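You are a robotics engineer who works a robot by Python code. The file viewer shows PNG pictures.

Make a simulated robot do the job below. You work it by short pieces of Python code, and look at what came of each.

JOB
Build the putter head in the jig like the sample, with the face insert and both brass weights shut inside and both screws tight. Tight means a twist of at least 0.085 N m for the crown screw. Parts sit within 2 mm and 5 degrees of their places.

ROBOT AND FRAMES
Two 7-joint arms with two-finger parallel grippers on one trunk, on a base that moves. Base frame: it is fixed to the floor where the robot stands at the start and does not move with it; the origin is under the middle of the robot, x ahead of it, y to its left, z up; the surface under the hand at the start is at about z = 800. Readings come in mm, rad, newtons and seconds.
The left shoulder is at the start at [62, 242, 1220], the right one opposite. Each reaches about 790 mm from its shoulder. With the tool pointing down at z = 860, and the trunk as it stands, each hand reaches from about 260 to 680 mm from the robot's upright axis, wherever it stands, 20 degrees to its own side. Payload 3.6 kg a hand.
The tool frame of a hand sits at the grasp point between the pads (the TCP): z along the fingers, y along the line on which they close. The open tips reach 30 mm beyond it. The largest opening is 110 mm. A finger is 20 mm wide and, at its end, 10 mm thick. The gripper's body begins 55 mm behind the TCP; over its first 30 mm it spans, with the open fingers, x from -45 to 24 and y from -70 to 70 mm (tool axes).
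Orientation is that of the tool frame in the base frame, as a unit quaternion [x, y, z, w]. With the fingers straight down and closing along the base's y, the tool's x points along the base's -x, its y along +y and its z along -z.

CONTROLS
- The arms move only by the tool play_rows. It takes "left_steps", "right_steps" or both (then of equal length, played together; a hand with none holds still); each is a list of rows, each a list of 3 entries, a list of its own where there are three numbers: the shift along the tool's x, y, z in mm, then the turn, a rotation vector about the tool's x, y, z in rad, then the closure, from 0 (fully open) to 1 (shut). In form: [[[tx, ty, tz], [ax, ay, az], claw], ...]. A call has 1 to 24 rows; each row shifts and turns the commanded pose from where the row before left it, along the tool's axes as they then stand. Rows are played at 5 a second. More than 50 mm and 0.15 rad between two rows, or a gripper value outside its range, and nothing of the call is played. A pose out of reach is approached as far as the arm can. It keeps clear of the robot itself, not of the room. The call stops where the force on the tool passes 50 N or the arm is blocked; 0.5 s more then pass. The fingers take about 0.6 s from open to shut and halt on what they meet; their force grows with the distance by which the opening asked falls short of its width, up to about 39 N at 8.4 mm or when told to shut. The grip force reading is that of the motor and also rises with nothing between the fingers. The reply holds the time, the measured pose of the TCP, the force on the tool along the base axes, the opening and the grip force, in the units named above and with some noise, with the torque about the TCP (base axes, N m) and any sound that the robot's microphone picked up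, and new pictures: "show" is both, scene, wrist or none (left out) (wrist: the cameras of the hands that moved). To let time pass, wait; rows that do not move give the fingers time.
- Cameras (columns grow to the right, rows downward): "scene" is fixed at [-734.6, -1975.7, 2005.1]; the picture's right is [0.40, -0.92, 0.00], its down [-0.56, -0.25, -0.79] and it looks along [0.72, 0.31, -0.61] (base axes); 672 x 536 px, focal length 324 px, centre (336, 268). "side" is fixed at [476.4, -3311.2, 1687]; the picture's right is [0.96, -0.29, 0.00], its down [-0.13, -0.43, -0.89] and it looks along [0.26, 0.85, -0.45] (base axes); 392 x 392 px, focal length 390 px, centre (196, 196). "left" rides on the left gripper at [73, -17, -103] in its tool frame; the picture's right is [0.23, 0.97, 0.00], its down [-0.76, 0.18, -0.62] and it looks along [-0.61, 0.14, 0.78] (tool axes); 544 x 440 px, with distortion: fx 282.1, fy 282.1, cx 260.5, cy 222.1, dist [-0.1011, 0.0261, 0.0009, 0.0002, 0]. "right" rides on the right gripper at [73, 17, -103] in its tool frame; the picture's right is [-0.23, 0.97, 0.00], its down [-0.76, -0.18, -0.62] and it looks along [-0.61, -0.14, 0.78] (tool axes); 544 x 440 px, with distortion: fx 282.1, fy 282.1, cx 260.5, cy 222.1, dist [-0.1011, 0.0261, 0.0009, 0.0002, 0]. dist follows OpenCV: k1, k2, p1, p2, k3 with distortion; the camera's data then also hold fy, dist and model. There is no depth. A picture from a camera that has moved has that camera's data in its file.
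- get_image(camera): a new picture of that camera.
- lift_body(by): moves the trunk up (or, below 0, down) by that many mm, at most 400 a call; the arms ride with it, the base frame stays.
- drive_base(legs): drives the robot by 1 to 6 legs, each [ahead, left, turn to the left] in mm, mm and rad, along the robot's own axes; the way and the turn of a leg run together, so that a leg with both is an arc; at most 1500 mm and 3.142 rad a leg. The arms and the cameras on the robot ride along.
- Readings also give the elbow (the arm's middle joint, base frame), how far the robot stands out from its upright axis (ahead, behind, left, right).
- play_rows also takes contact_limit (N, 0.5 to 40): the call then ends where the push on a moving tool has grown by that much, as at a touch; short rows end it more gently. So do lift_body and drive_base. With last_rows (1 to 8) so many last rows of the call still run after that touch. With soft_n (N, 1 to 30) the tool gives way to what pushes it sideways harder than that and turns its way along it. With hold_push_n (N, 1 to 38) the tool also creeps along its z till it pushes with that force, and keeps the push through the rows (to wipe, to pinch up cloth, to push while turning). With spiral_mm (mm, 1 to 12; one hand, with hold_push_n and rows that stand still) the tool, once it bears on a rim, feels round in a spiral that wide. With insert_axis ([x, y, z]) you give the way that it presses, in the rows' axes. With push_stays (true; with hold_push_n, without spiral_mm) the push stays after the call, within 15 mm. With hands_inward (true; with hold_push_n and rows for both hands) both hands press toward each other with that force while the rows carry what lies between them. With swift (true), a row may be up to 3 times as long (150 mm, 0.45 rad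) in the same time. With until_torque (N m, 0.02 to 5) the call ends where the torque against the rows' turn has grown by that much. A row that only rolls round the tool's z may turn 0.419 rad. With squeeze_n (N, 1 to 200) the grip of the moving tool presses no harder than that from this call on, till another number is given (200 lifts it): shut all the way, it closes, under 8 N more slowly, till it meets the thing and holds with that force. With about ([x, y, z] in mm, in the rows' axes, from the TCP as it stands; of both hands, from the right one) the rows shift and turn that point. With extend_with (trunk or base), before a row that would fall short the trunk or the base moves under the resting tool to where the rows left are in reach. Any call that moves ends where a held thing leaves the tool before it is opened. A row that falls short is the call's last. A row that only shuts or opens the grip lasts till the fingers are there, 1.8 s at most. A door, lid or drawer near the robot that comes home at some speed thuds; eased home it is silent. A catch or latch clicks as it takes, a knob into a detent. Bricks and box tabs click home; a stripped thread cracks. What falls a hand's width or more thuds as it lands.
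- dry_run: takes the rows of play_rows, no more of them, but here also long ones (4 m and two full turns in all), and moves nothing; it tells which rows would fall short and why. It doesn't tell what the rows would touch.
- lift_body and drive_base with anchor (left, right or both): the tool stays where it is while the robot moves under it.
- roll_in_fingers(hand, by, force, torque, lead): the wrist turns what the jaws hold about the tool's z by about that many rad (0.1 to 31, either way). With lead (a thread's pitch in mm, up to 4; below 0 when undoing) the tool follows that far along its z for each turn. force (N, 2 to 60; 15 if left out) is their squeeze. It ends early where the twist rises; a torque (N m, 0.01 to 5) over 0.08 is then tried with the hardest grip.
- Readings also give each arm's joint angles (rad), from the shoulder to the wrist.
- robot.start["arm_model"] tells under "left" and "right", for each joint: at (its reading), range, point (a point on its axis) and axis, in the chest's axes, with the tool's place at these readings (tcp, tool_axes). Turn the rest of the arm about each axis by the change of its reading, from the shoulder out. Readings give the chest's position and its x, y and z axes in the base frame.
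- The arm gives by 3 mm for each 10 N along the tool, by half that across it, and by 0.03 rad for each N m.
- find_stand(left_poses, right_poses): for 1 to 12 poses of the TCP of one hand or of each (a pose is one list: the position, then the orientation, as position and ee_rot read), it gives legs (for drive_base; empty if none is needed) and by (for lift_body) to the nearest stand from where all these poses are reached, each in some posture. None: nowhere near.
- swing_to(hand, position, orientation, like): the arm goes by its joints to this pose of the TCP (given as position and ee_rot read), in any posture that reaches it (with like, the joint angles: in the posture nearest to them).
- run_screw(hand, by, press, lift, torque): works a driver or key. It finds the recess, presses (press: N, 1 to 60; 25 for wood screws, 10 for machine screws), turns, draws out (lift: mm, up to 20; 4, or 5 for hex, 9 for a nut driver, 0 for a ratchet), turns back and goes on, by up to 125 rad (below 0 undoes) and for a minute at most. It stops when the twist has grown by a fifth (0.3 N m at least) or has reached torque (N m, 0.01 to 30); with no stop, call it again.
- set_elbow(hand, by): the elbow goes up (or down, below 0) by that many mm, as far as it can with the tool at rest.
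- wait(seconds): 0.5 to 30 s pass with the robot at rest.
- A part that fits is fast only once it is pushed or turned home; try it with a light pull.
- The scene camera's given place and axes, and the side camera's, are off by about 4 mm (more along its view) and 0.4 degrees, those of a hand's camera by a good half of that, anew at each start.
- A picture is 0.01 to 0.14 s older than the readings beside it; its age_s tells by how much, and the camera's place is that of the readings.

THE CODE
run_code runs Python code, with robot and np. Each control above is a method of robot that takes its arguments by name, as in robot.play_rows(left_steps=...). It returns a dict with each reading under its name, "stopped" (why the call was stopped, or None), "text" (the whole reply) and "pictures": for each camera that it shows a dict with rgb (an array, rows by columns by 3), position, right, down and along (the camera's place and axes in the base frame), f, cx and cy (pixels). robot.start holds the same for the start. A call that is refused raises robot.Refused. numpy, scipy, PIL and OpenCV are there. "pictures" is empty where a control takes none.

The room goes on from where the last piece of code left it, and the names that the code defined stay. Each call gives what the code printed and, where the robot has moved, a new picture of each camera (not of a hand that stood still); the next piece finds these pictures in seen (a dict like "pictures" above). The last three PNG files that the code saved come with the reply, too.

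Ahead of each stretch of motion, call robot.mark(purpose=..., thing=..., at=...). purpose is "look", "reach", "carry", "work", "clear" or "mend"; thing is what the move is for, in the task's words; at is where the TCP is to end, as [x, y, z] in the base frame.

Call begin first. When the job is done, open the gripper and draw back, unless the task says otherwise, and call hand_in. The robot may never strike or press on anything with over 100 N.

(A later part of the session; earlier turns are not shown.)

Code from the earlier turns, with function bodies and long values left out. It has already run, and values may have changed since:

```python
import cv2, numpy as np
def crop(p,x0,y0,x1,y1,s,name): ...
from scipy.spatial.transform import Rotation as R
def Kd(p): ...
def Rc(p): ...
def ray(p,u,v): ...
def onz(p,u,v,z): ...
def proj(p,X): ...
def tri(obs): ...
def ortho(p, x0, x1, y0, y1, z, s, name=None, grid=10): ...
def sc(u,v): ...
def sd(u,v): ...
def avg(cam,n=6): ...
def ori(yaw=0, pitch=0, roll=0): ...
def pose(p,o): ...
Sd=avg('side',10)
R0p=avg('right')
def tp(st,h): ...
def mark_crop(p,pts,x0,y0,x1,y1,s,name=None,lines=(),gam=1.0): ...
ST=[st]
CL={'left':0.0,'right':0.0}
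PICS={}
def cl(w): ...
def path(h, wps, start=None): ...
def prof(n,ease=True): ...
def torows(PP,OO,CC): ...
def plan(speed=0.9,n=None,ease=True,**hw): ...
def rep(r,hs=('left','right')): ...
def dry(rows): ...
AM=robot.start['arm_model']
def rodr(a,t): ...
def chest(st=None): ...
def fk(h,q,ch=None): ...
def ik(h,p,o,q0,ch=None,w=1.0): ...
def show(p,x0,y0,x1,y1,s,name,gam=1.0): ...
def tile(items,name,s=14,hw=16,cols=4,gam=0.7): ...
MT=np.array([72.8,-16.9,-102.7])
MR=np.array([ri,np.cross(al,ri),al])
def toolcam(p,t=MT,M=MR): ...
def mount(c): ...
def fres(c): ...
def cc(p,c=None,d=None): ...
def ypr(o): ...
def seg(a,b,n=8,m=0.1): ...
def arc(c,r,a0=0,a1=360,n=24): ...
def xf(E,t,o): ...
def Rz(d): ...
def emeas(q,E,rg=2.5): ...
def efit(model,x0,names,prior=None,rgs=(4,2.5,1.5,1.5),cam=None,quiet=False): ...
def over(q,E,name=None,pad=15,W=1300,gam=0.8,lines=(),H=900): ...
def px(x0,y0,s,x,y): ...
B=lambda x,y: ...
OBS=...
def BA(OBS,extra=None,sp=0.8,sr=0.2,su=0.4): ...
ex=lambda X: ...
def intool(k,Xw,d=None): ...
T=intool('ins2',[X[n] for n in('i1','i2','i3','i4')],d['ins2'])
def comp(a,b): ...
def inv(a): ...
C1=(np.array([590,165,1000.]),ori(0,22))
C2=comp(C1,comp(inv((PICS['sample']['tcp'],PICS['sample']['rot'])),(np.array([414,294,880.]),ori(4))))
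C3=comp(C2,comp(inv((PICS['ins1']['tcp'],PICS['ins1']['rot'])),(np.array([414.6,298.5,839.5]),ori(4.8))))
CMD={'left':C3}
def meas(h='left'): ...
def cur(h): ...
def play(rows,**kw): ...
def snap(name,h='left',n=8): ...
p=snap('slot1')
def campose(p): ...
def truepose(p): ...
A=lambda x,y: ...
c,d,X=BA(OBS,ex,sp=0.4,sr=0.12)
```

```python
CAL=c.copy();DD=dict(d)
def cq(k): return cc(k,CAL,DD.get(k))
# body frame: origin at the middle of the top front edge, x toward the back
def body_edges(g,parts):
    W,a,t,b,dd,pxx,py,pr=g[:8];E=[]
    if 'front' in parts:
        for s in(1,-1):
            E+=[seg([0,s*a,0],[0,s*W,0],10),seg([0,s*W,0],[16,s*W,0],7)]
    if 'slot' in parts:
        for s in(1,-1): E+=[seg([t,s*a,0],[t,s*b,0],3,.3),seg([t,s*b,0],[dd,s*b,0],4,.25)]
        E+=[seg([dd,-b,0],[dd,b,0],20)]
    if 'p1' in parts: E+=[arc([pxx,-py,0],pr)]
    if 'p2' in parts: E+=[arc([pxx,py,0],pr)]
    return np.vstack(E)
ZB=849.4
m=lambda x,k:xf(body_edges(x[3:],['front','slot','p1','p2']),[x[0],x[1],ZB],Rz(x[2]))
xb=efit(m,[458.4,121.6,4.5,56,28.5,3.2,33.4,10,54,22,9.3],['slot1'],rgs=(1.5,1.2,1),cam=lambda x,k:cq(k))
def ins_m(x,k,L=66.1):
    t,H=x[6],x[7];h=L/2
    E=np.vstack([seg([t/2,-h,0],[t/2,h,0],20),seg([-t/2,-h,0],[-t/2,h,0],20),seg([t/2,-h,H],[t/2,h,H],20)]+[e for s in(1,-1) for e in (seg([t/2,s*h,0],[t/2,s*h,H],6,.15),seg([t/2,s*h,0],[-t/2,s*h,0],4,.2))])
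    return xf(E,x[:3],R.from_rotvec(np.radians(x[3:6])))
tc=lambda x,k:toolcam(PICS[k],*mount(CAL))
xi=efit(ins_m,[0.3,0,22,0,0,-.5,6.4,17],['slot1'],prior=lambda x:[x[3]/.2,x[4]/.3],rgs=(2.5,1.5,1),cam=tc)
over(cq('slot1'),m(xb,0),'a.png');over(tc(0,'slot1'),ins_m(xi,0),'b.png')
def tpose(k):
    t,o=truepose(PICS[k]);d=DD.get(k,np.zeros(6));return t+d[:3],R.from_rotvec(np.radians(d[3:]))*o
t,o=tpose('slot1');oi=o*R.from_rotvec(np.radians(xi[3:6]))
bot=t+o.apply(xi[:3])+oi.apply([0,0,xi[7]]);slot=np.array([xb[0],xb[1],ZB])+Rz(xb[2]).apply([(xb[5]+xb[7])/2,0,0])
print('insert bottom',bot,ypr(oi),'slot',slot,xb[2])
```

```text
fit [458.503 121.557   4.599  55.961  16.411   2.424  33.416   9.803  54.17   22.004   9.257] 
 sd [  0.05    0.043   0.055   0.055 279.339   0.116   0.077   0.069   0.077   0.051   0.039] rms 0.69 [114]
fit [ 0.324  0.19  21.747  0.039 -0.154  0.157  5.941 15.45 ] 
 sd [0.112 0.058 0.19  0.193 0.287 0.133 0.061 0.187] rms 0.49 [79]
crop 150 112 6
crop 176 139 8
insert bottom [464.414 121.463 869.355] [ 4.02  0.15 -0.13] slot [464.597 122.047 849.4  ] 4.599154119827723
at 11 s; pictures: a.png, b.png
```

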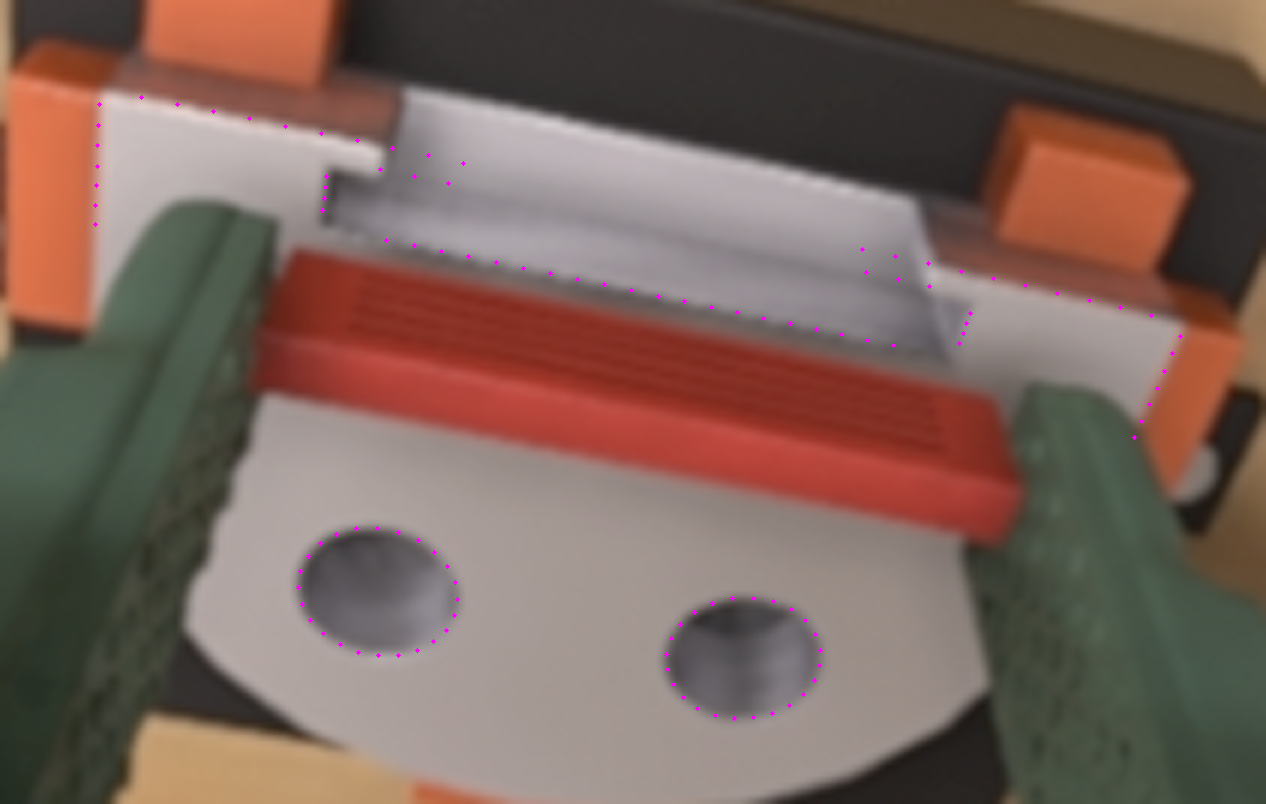

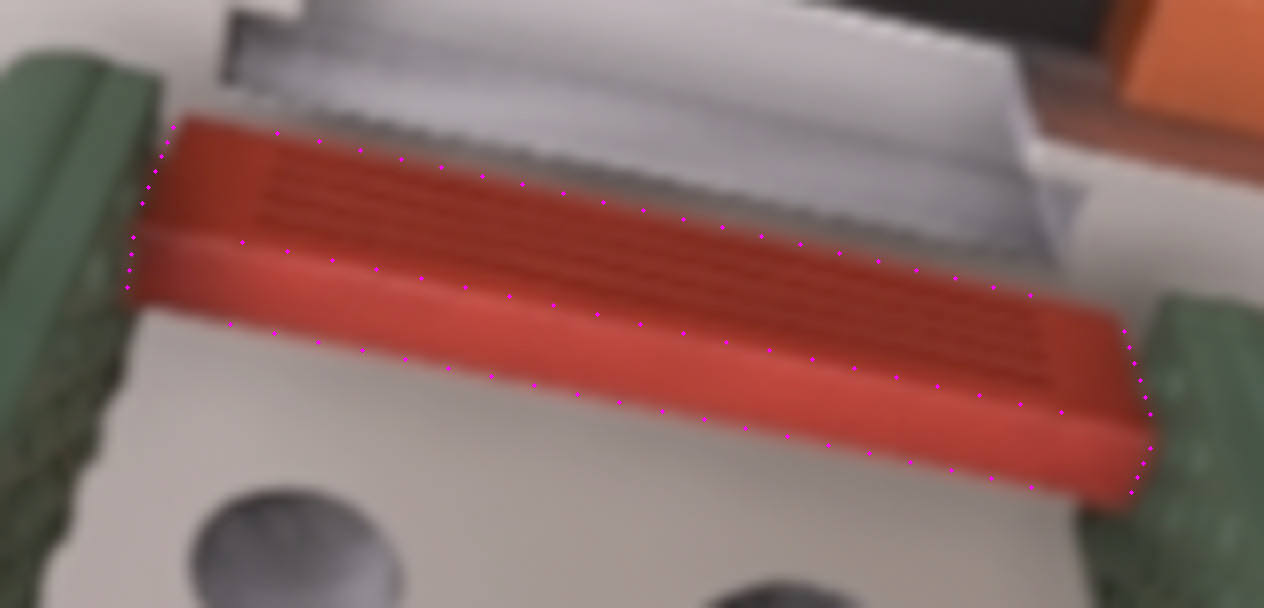

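```python
G=np.array([56,28.4,3.0,33.4,9.8,54.1,22,9.25])
def rel(dp,dyaw=0,c=None,dR=None):
    t,o=CMD['left'];return (t+np.array(dp,float),(dR if dR is not None else Rz(dyaw))*o,CL['left'] if c is None else c)
r=play(plan(left=[rel([0.47,0.6,-17.5],0.55)],speed=0.16))
p=snap('slot2');show(p,175,125,335,215,8,'a.png',0.9)
m=lambda x,k:xf(np.vstack([body_edges(G,['p1','p2']),seg([0,28.4,0],[0,56,0],10),seg([0,-28.4,0],[0,-56,0],10),seg([0,-28,-x[4]],[0,28,-x[4]],12)]),x[:3],Rz(x[3]))
x2=efit(m,[458.5,121.56,849.4,4.6,16],['slot2'],rgs=(2.5,1.5,1),cam=lambda x,k:cq(k))
over(cq('slot2'),m(x2,0),'b.png')
t,o=tpose('slot2');oi=o*R.from_rotvec(np.radians(xi[3:6]))
bot=t+o.apply(xi[:3])+oi.apply([0,0,xi[7]]);slot=x2[:3]+Rz(x2[3]).apply([6.4,0,0])
print('insert bottom',bot,ypr(oi),'slot',slot,x2[3])
```

```text
left [464.  122.7 888.8] ypr [ 4.36 -0.12 -0.22] w 65.4 g 19.0 F [-0.6, 0.4, 0.2] M [-0.02, -0.02, -0.04]
stopped: None ["left joints allow a turn about the tool's z of: [4.887, -1.222]"]
 cmd [465.07 121.9  888.5 ] [ 4.55 -0.    0.  ]
slot2 from cam [464.685 122.177 888.544] [ 4.46 -0.03 -0.08]
fit [458.466 120.833 849.119   4.804  17.291] 
 sd [0.11  0.079 0.164 0.057 0.182] rms 0.62 [76]
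crop 144 122 5
insert bottom [464.375 122.279 851.347] [ 4.31  0.13 -0.12] slot [464.843 121.369 849.119] 4.803646626595126
at 12 s; pictures: scene, left, side, a.png, b.png
```

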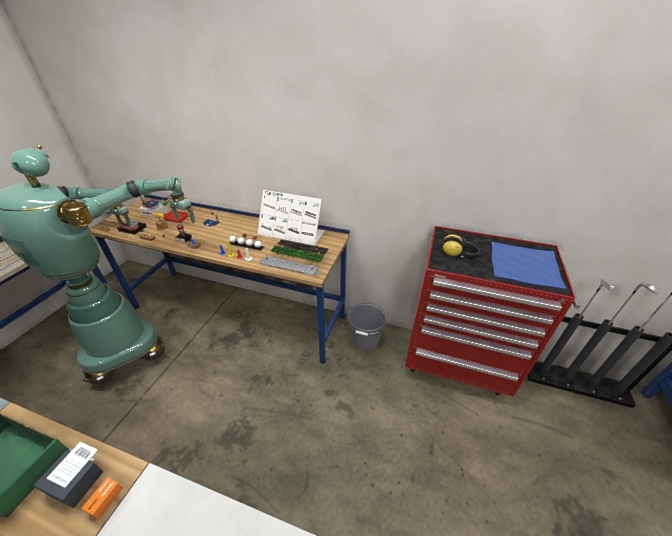

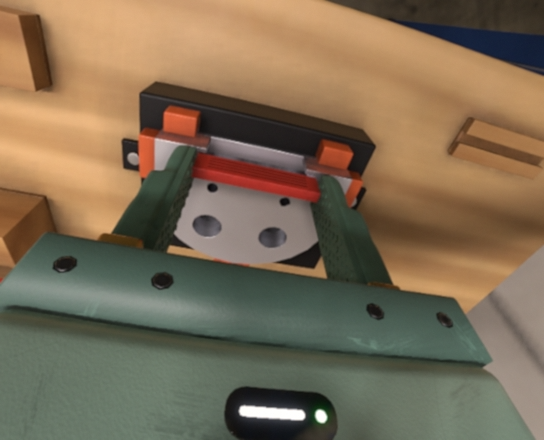

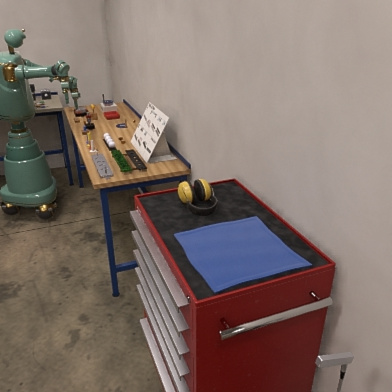

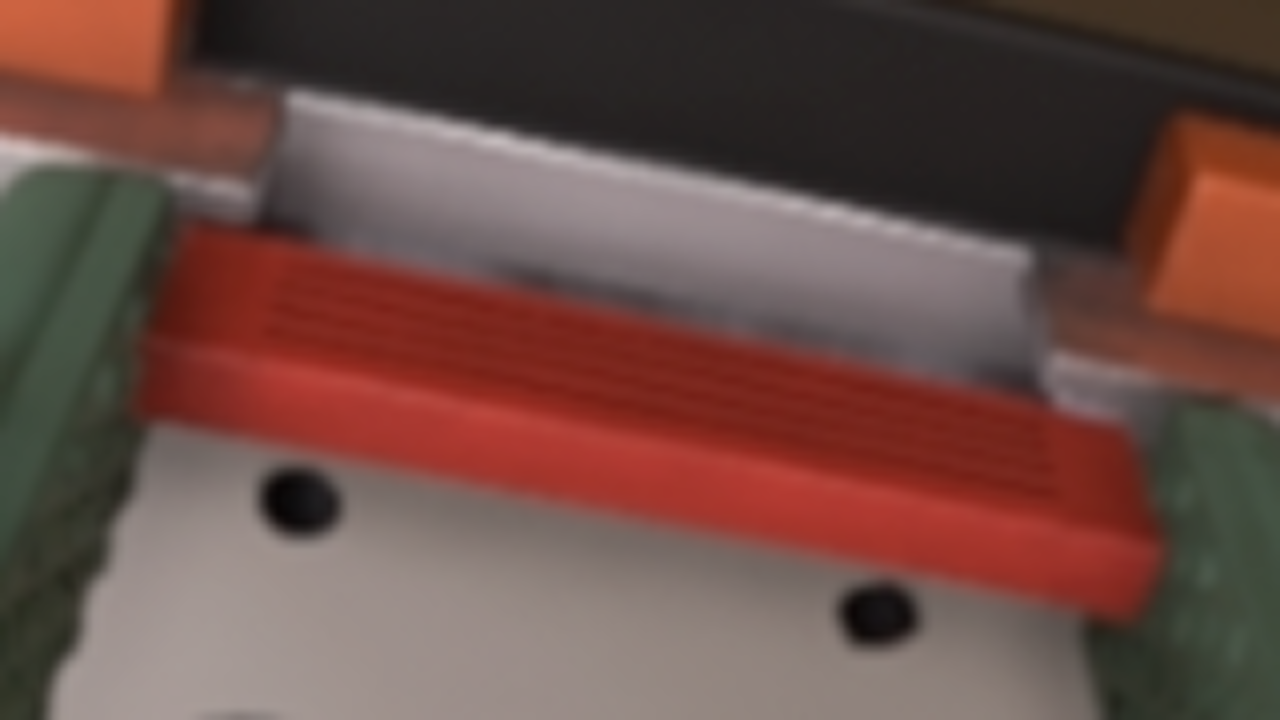

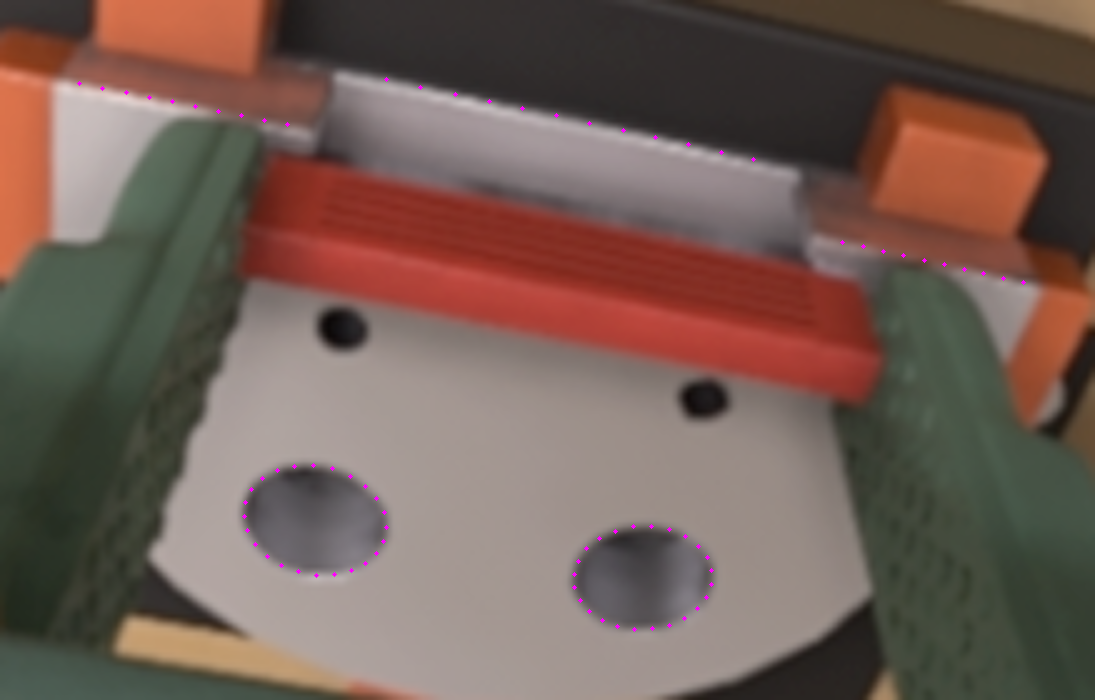

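```python
def bm(x,k): return xf(np.vstack([body_edges(G,['p1','p2']),seg([0,28.4,0],[0,56,0],10),seg([0,-44,0],[0,-56,0],6),seg([0,-56,0],[16,-56,0],8),seg([0,56,0],[12,56,0],8),seg([0,-28,-x[4]],[0,28,-x[4]],12),arc([x[5],x[6],0],x[7],n=10),arc([x[5],-x[6],0],x[7],n=10)]),x[:3],Rz(x[3]))
def ins_err(k):
    x2=efit(bm,[458.5,121.2,849.3,4.7,17.2,25,22,2.9],[k],rgs=(2.5,1.5,1),cam=lambda x,k:cq(k))
    t,o=tpose(k);oi=o*R.from_rotvec(np.radians(xi[3:6]))
    bot=t+o.apply(xi[:3])+oi.apply([0,0,xi[7]]);slot=x2[:3]+Rz(x2[3]).apply([6.4,0,0])
    print('err',slot-bot,x2[3]-ypr(oi)[0]);return slot-bot,x2[3]-ypr(oi)[0]
e,ey=ins_err('slot2')
r=play(plan(left=[rel([e[0],e[1],-0.8],ey)],n=2))
p=snap('slot3');e,ey=ins_err('slot3');show(p,175,125,335,215,8,'a.png',0.9)
```

```text
fit [458.537 120.784 849.036   4.834  17.367  24.195  22.014   2.934] 
 sd [0.073 0.038 0.096 0.045 0.171 0.078 0.064 0.046] rms 0.58 [110]
err [ 0.539 -0.955 -2.311] 0.5240964196587123
left [465.7 122.2 888.3] ypr [ 4.81 -0.12 -0.11] w 65.4 g 18.7 F [0.1, 0.2, -0.1] M [-0.02, -0.03, 0.0]
stopped: None ["left joints allow a turn about the tool's z of: [4.887, -1.222]"]
 cmd [465.609 120.945 887.7  ] [ 5.07 -0.    0.  ]
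slot3 from cam [465.269 121.298 888.248] [ 4.97 -0.04 -0.07]
fit [458.793 121.298 849.601   4.848  17.307  24.118  21.95    2.976] 
 sd [0.071 0.038 0.094 0.044 0.171 0.08  0.065 0.047] rms 0.57 [112]
err [ 0.22   0.432 -1.45 ] 0.028068777643697196
at 13 s; pictures: scene, side, a.png
```

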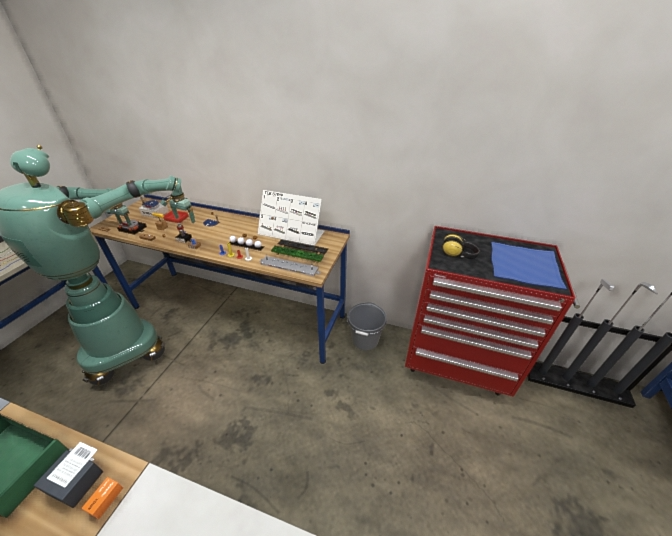

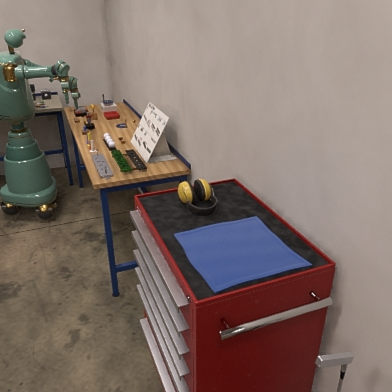

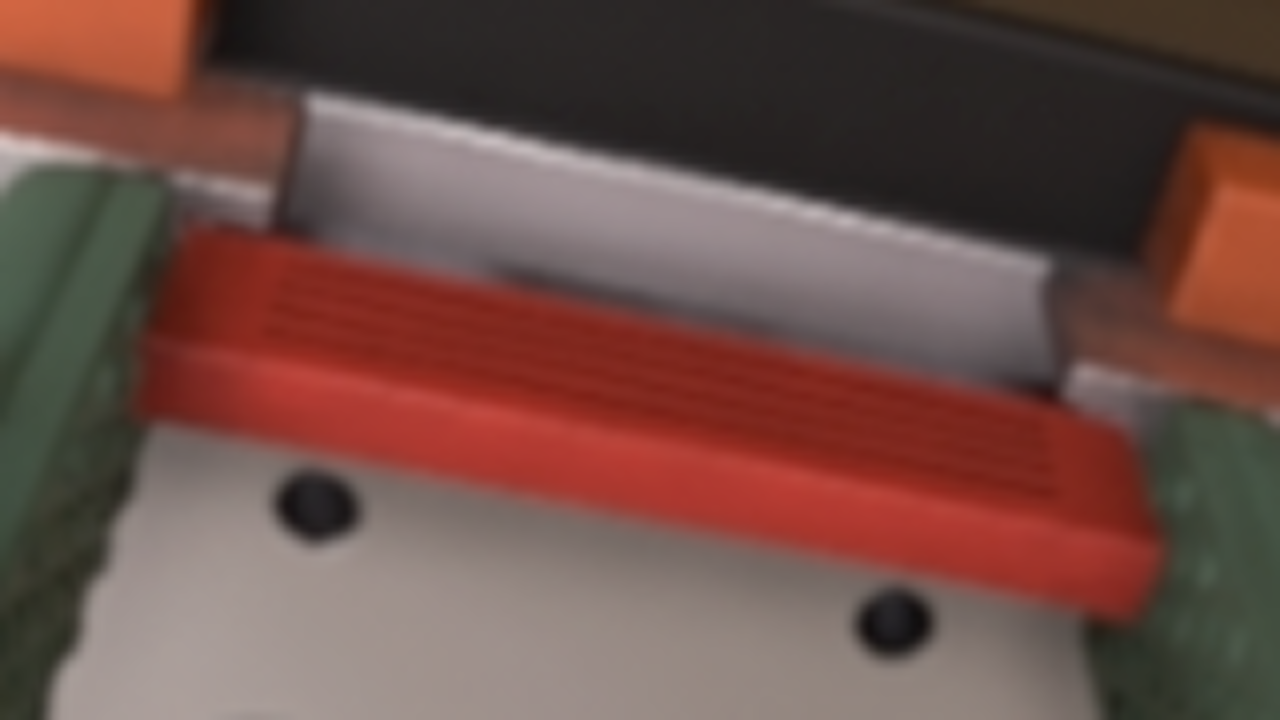

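```python
def steps(dps,c=None):
    o=CMD['left'][1];return {'left_steps':[[o.inv().apply(d).round(4).tolist(),[0,0,0],CL['left'] if c is None else c] for d in np.array(dps,float)]}
robot.mark(purpose='carry',thing='face insert',at=[465.7,121.2,880])
r=play(steps([[.15,.3,-.6],[0,0,-1],[0,0,-1.2],[0,0,-1.6],[0,0,-1.7],[0,0,-1.6]]),contact_limit=4)
p=snap('slot4');e,ey=ins_err('slot4');show(p,175,125,335,215,8,'a.png',0.9)
```

```text
left [466.9 122.3 885.1] ypr [ 4.81 -0.12 -0.11] w 65.4 g 18.9 F [-0.6, 0.2, 0.4] M [-0.02, -0.01, 0.01]
stopped: stopped in row 5 (left hand): the force on the tool changed by as much as was asked; the commanded pose now lies on the row's line, as far along as the tool got ["left joints allow a turn about the tool's z of: [4.887, -1.222]", "stopped in row 5 (left hand): the force on the tool changed by as much as was asked; the commanded pose now lies on the row's line, as far along as the tool got"]
 cmd [466.9 122.3 885.1] [ 5.07 -0.    0.  ]
slot4 from cam [466.659 122.227 885.266] [ 4.99 -0.03 -0.06]
fit [459.218 121.642 848.958   4.833  17.297  24.104  21.973   2.955] 
 sd [0.068 0.037 0.091 0.043 0.166 0.075 0.063 0.045] rms 0.55 [112]
err [-0.753 -0.162  0.889] 0.0026965264266074485
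at 14 s; pictures: scene, side, a.png
```

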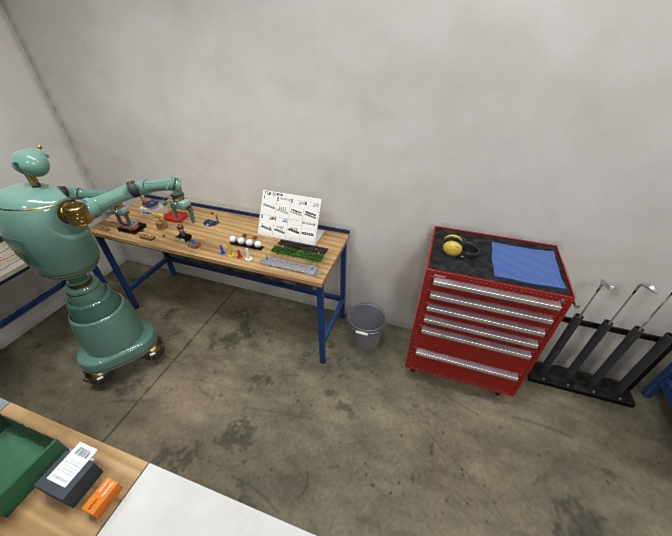

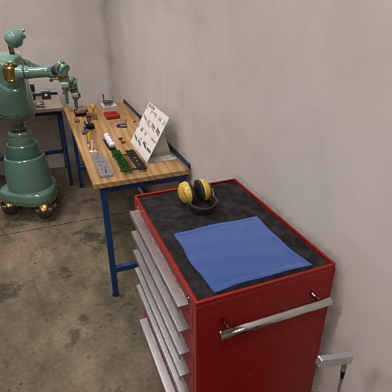

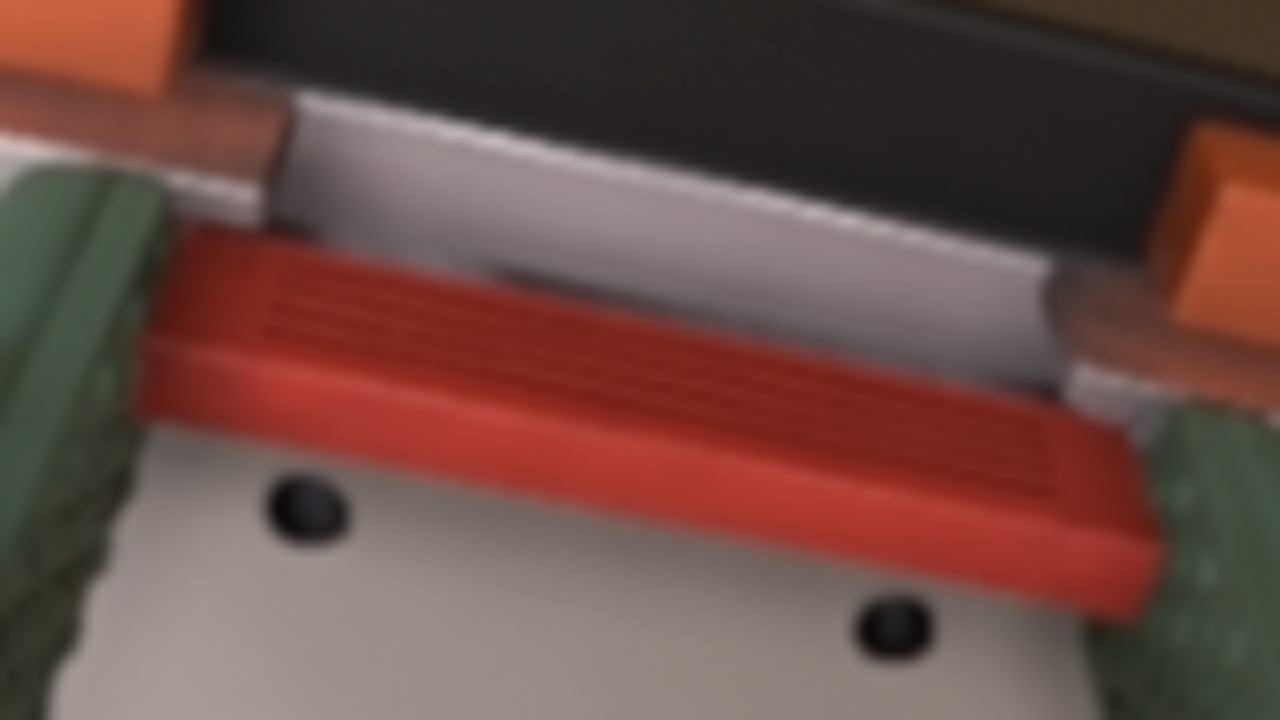

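```python
r=play(steps([[-0.9,-0.15,0.2]]))
p=snap('slot5');e,ey=ins_err('slot5')
robot.mark(purpose='work',thing='face insert into its slot',at=[465.8,122,879])
r=play(steps([[0,0,0]]*6),hold_push_n=5,spiral_mm=2)
p=snap('slot6');show(p,150,115,370,245,6,'a.png',0.9)
```

```text
left [464.  121.6 885.5] ypr [ 4.81 -0.12 -0.11] w 65.4 g 18.9 F [-0.3, 0.1, -0.2] M [0.0, -0.03, 0.01]
stopped: None ["left joints allow a turn about the tool's z of: [4.887, -1.222]"]
 cmd [466.   122.15 885.3 ] [ 5.07 -0.    0.  ]
slot5 from cam [465.252 121.898 885.787] [ 4.97 -0.02 -0.07]
fit [458.683 121.766 848.428   4.883  17.282  24.176  21.999   2.955] 
 sd [0.071 0.038 0.092 0.045 0.169 0.078 0.063 0.046] rms 0.55 [111]
err [ 0.115  0.305 -0.162] 0.06253880351721719
left [467.3 120.9 881.3] ypr [5.16 0.01 0.11] w 65.4 g 18.9 F [-0.26, 0.78, 3.94] M [-0.04, -0.03, -0.02]
stopped: stopped in row 6 (left hand): it sank and bears again, or is held from two sides; the commanded pose is now the measured one ["left joints allow a turn about the tool's z of: [4.887, -1.222]", 'the left tool went since the first touch: [1.4, -0.8, -5.4]', 'stopped in row 6 (left hand): it sank and bears again, or is held from two sides; the commanded pose is now the measured one']
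 cmd [467.3 120.9 881.3] [ 5.07 -0.    0.  ]
slot6 from cam [467.166 120.908 881.317] [ 5.14 -0.02  0.03]
at 19 s; pictures: scene, left, side, a.png
```

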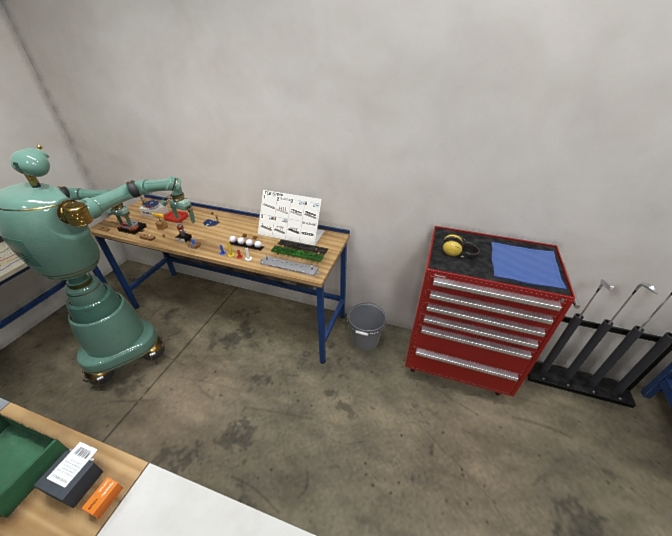

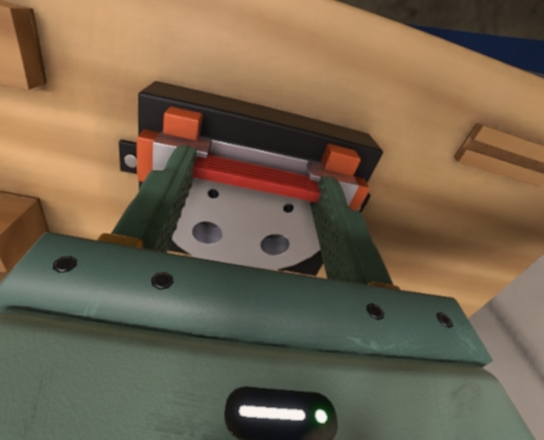

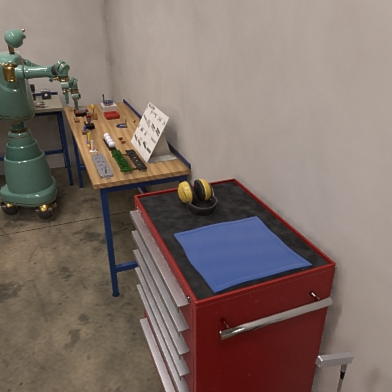

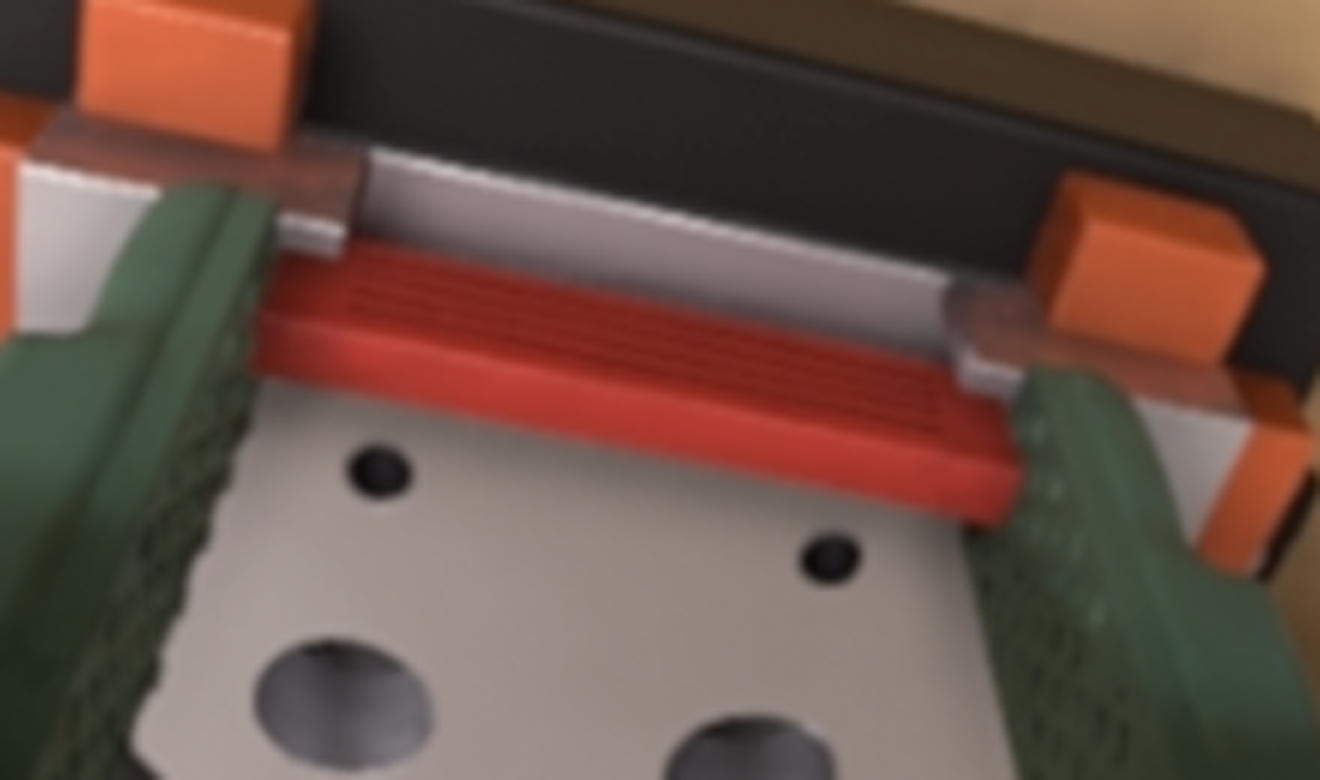

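```python
e,ey=ins_err('slot6')
robot.mark(purpose='clear',thing='face insert',at=[467,121,895])
rows=steps([[0,0,1.0],[0,0,0.5],[0,0,1],[0,0,5],[0,0,6]],c=cl(76))
r=play(rows)
p=snap('slot7');show(p,150,115,370,245,6,'a.png',0.9)
```

```text
fit [459.797 120.826 849.523   5.195  17.314  24.166  22.025   2.949] 
 sd [0.07  0.038 0.087 0.044 0.162 0.075 0.061 0.044] rms 0.47 [107]
err [-0.684  0.326  5.403] 0.2045658661265195
left [467.1 122.1 894.8] ypr [5.16 0.01 0.11] w 75.9 g 0.0 F [0.1, 0.3, 0.3] M [0.02, 0.01, -0.02]
stopped: None ["left joints allow a turn about the tool's z of: [4.887, -1.222]"]
 cmd [467.3 120.9 894.8] [ 5.07 -0.    0.  ]
slot7 from cam [467.182 121.361 894.466] [ 5.12 -0.01  0.04]
at 20 s; pictures: scene, left, side, a.png
```

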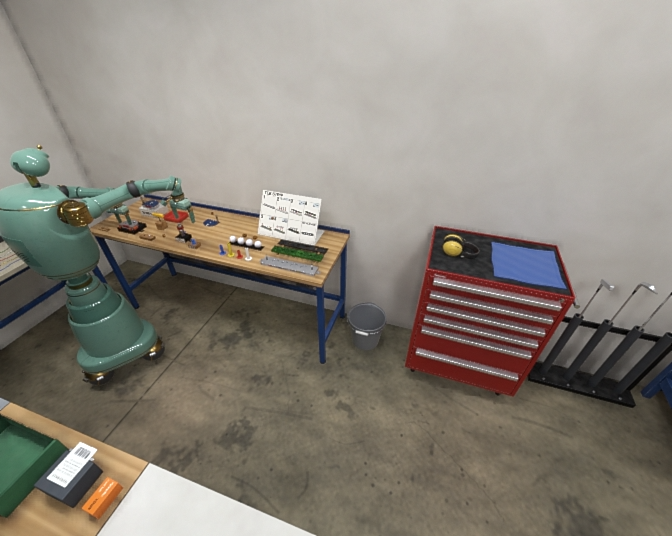

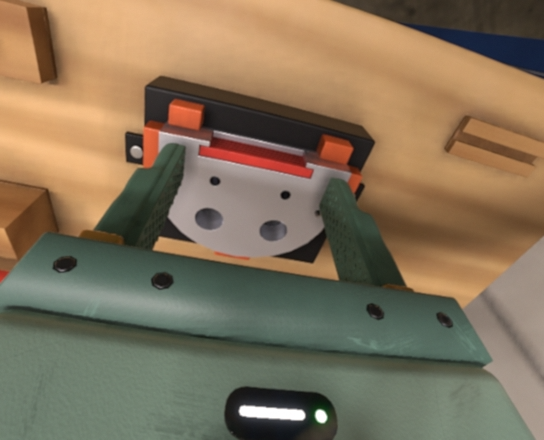

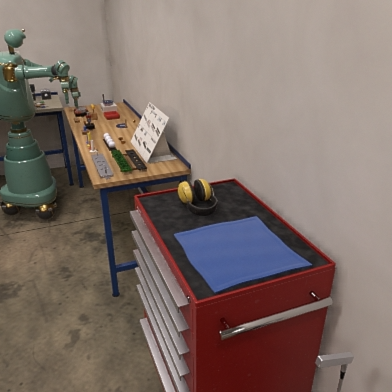

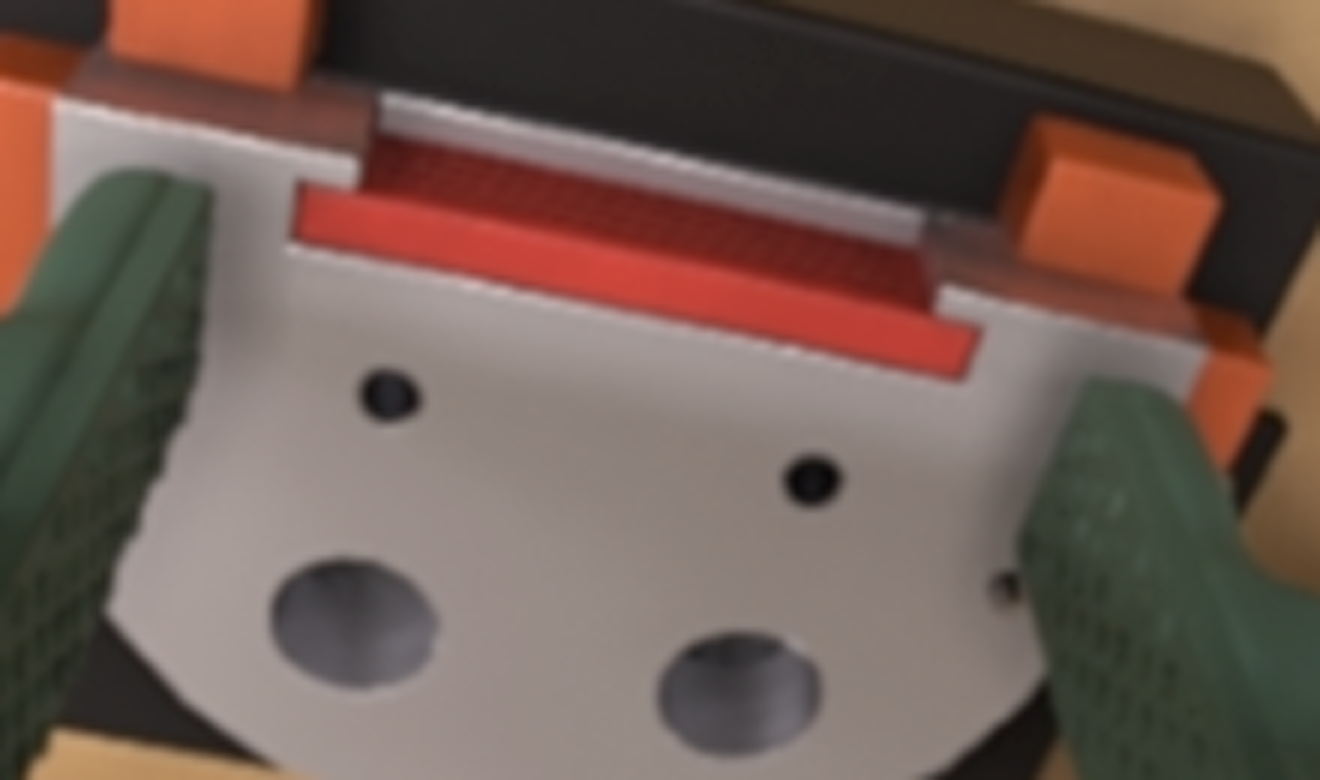

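```python
show(PICS['L0'],0,30,130,230,5,'a.png',0.8)
show(PICS['slot1'],0,0,130,290,4,'b.png',0.8)
print('weight',onz(cq('L0'),2,102,809),onz(R0p,250+1165/4,380/4,809))
print('valve top',tri([(R0p,250+918/4,680/4),(Sd,60+392/14,85+390/14)]),'base',onz(R0p,250+800/4,580/4,835))
for y in (4,-20,-45,-86):
    print(y);dry(plan(left=[([470,60,930],ori(y/3),cl(60)),([505,-160,900],ori(y),cl(40)),([511,-160,840],ori(y),cl(40))]))
```

```text
weight [ 511.939 -150.387  809.   ] [ 512.661 -156.387  809.   ]
valve top (array([ 538.536, -305.999,  923.125]), [0.11, 0.11]) base [ 549.692 -291.798  835.   ]
4
10 rows: left hand would fall short: row 8, 9, 10 (row 8: joint 2 at its end (1 is at the shoulder); short by 36.0 mm and 0.017 rad; the last pose is in reach with the trunk moved by -200.0 mm; with extend_with the robot looks for a place from which the rows are in reach)
-20
10 rows: left hand would fall short: row 8, 9, 10 (row 8: joint 2 at its end (1 is at the shoulder); short by 36.0 mm and 0.052 rad; the last pose is in reach with the trunk moved by -200.0 mm; with extend_with the robot looks for a place from which the rows are in reach)
-45
11 rows: left hand would fall short: row 8, 9, 10, 11 (row 8: joint 2 at its end (1 is at the shoulder); short by 8.0 mm and 0.017 rad; the last pose is in reach with the trunk moved by -200.0 mm; with extend_with the robot looks for a place from which the rows are in reach)
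-86
15 rows: left hand would fall short: row 12, 13, 14, 15 (row 12: joint 2 at its end (1 is at the shoulder); short by 19.0 mm and 0.122 rad; the last pose is in reach with the trunk moved by -200.0 mm; with extend_with the robot looks for a place from which the rows are in reach)
at 20 s; pictures: scene, side, a.png, b.png
```

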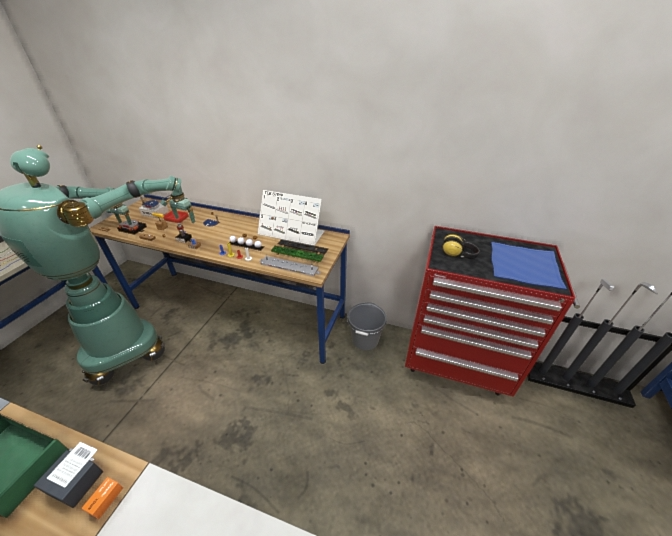

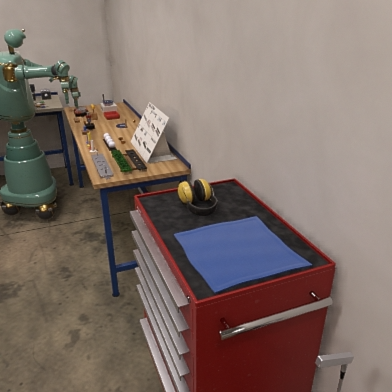

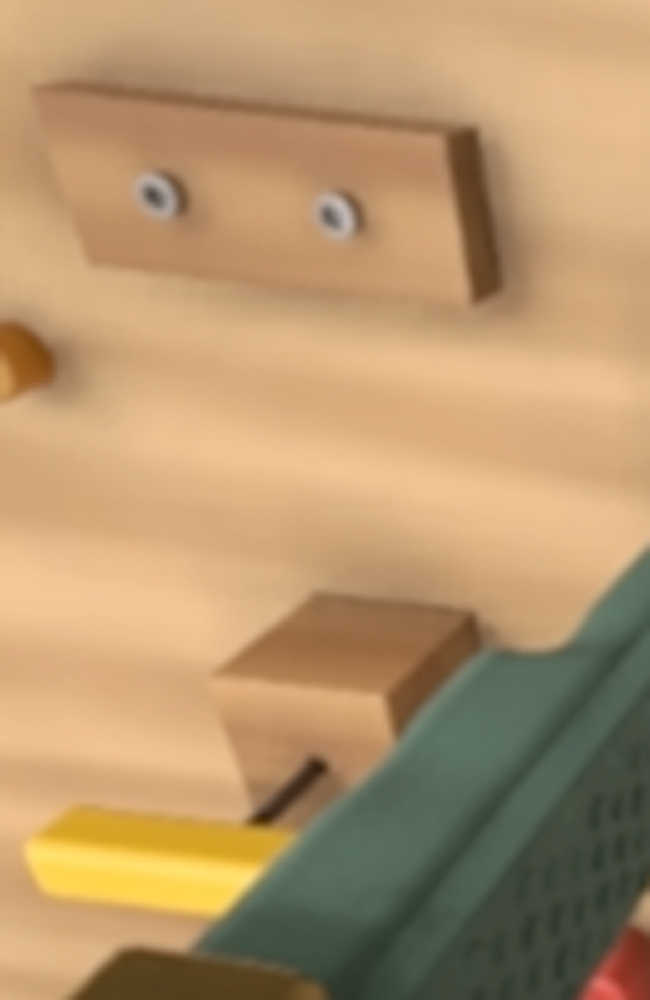

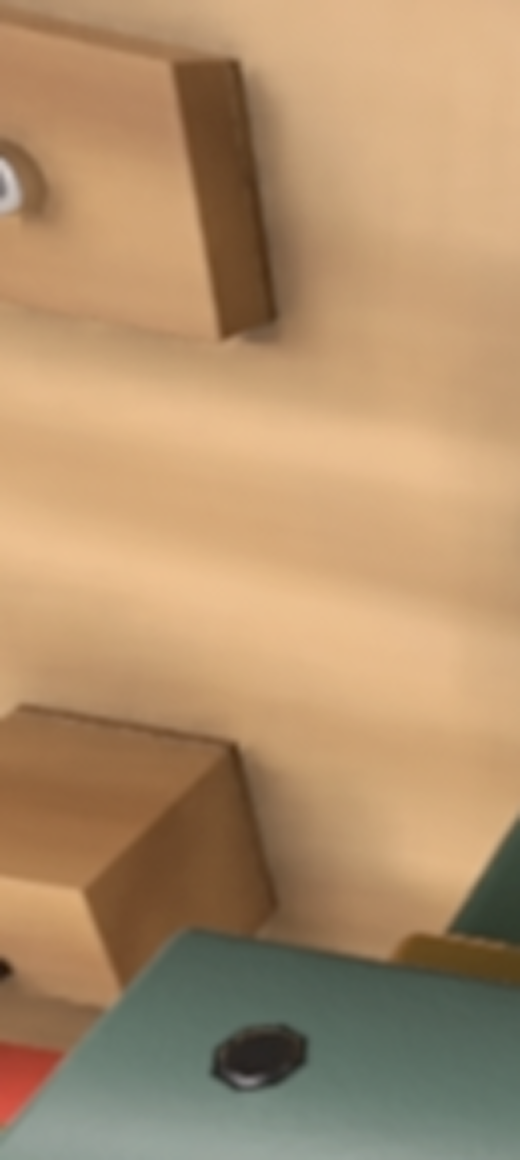

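```python
A=lambda x,y:px(0,30,5,x,y);B=lambda x,y:px(0,0,4,x,y)
print('keyblock top',tri([(cq('L0'),*A(386,693)),(cq('slot1'),*B(83,887))]),'bot',tri([(cq('L0'),*A(476,612)),(cq('slot1'),*B(236,742))]))
print('screwblock top',tri([(cq('L0'),*A(445,134)),(cq('slot1'),*B(173,63))]),tri([(cq('L0'),*A(472,303)),(cq('slot1'),*B(222,341))]))
print(ST[-1]['left_joint angles'],ST[-1]['left_elbow'],ST[-1]['chest position'],ST[-1]['robot x, y, heading'])
c0,Cc0=chest()
def chs(x,y,h): return Rz(h).apply(c0)+[x,y,0],Rz(h).as_matrix()@Cc0
lo,hi=np.array(AM['left']['range']).T
def sim(stand,seq):
    ch=chs(*stand);q=np.array(ST[-1]['left_joint angles']);t,M,_=fk('left',q,ch);y0=5+stand[2];out=[]
    for nm,p1,y1 in seq:
        n=int(max(np.linalg.norm(p1-t)/60,abs(y1-y0)/15))+1;em=0
        for s in np.linspace(0,1,n+1)[1:]:
            q,e=ik('left',t+(p1-t)*s,ori(y0+(y1-y0)*s),q+0.06*((lo+hi)/2-q)*np.array([1,1,1,0,1,1,0]),ch);em=max(em,e)
        t=np.array(p1,float);y0=y1
        print('  ',nm,q.round(2),'err %.0f'%em,'elbow',fk('left',q,ch)[2][3].round())
seq=[('w1',[512,-156,840],5),('p',[510,148,885],60),('up',[600,-100,1000],0),('w2',[897,-252,840],0),('up',[600,-100,1000],0),('p',[514,104,885],60),('up',[600,-100,1000],0),('cr',[783,-328,832],-90),('up',[600,-100,1000],20),('jig',[500,125,885],95),('s',[457,-100,850],5),('j',[481,145,890],5),('key',[585,-70,935],-86),('j',[481,145,970],-40)]
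seq=[(a,np.array(b,float),c_) for a,b,c_ in seq]
for stand in ((235,-480,-22),(270,-520,-12)):
    print(stand);sim(stand,seq)
crop(Sd,0,20,110,230,5,'a.png')
for z in (760,800,850,900): print(z,proj(Sd,[[0,0,z],[100,0,z],[150,0,z],[200,0,z]]).round(1).tolist())
```

```text
keyblock top (array([566.619, -35.083, 851.748]), [0.35, 0.35]) bot (array([569.349, -36.604, 795.885]), [0.45, 0.45])
screwblock top (array([430.717, -21.303, 815.106]), [0.11, 0.11]) (array([470.527, -19.143, 813.474]), [0.11, 0.11])
[1.272, 0.524, -1.447, 1.686, 1.789, -1.845, 1.822] [324.6, 372.4, 1112.8] [42.5, -0.2, 1222.4] [1.5, -1.1, -0.003]
(235, -480, -22)
   w1 [ 0.58  1.81 -1.65  2.44  0.82 -0.86  1.78] err 4 elbow [ 478.   17. 1260.]
   p [-0.33  1.99 -1.49  1.55  0.6   0.64  2.18] err 0 elbow [ 536.  -20. 1309.]
   up [ 0.01  2.52 -1.02  2.32 -0.76  0.36  2.95] err 9 elbow [ 496. -106. 1456.]
   w2 [-1.1   2.52  0.03  1.32 -0.39  0.58  2.95] err 45 elbow [ 681. -203. 1280.]
   up [ 0.01  2.52 -1.02  2.32 -0.76  0.36  2.95] err 16 elbow [ 496. -106. 1456.]
   p [ 0.27  2.06 -1.71  1.75 -0.2   0.36  2.95] err 0 elbow [ 470.   -3. 1340.]
   up [ 0.01  2.52 -1.02  2.32 -0.76  0.36  2.95] err 9 elbow [ 496. -106. 1456.]
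   cr [-1.1   2.52  0.26  1.71 -1.37  0.53  2.5 ] err 13 elbow [ 682. -209. 1282.]
   up [-0.05  2.52 -1.05  2.3  -0.4   0.31  2.95] err 20 elbow [ 509. -111. 1453.]
   jig [-0.03  2.02 -1.63  1.68  0.43  0.47  2.95] err 1 elbow [ 506.  -13. 1330.]
   s [ 0.01  1.95 -1.48  2.43  0.09 -0.55  2.26] err 0 elbow [ 506.   -5. 1309.]
   j [ 0.5   2.07 -1.94  1.61 -0.26  0.48  1.87] err 0 elbow [ 438.    9. 1332.]
   key [-0.23  2.38 -1.04  2.27 -0.7   0.07  1.49] err 0 elbow [ 548.  -93. 1411.]
   j [ 0.46  2.28 -1.84  1.7  -0.43  0.64  1.14] err 0 elbow [ 414.  -17. 1390.]
(270, -520, -12)
   w1 [ 0.58  1.78 -1.55  2.41  0.96 -0.9   1.54] err 0 elbow [ 430.   11. 1252.]
   p [ 0.85  1.98 -1.8   1.47  2.43 -0.78  0.58] err 0 elbow [ 373.    9. 1289.]
   up [ 0.6   2.15 -1.01  2.31  1.99 -1.08  0.78] err 0 elbow [ 382.  -17. 1361.]
   w2 [ 0.98  0.67 -0.83  1.02  1.55 -1.8   0.95] err 0 elbow [ 623. -168. 1068.]
   up [ 0.74  2.11 -1.08  2.31  1.99 -1.18  0.83] err 0 elbow [ 371.   -8. 1341.]
   p [ 0.81  2.03 -1.75  1.67  2.23 -0.7   0.78] err 0 elbow [ 367.    5. 1304.]
   up [ 0.62  2.15 -1.02  2.31  1.99 -1.09  0.78] err 0 elbow [ 381.  -16. 1359.]
   cr [ 0.79  0.81 -0.94  1.65  1.58 -1.85 -0.11] err 0 elbow [ 579. -124. 1050.]
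   up [ 0.68  2.13 -1.04  2.31  1.99 -1.14  1.15] err 0 elbow [ 376.  -11. 1350.]
   jig [ 0.82  2.03 -1.8   1.59  2.35 -0.71  1.25] err 0 elbow [ 366.    6. 1302.]
   s [ 0.7   1.98 -1.86  2.38  0.8  -0.63  1.34] err 0 elbow [ 382.    7. 1298.]
   j [-0.39  2.03 -1.34  1.53  0.44  0.62  1.29] err 0 elbow [ 500.  -23. 1315.]
   key [-0.38  2.44 -0.86  2.22 -0.12  0.11  0.87] err 0 elbow [ 546. -109. 1409.]
   j [ 0.02  2.21 -1.53  1.62 -0.06  0.69  0.83] err 0 elbow [ 453.  -38. 1382.]
760 [[19.4, 128.5], [32.7, 127.5], [39.3, 126.9], [45.8, 126.4]]
800 [[18.4, 123.7], [31.8, 122.6], [38.4, 122.1], [44.9, 121.6]]
850 [[17.1, 117.5], [30.6, 116.5], [37.2, 116.0], [43.8, 115.5]]
900 [[15.8, 111.2], [29.4, 110.3], [36.1, 109.8], [42.7, 109.4]]
at 20 s; pictures: a.png
```

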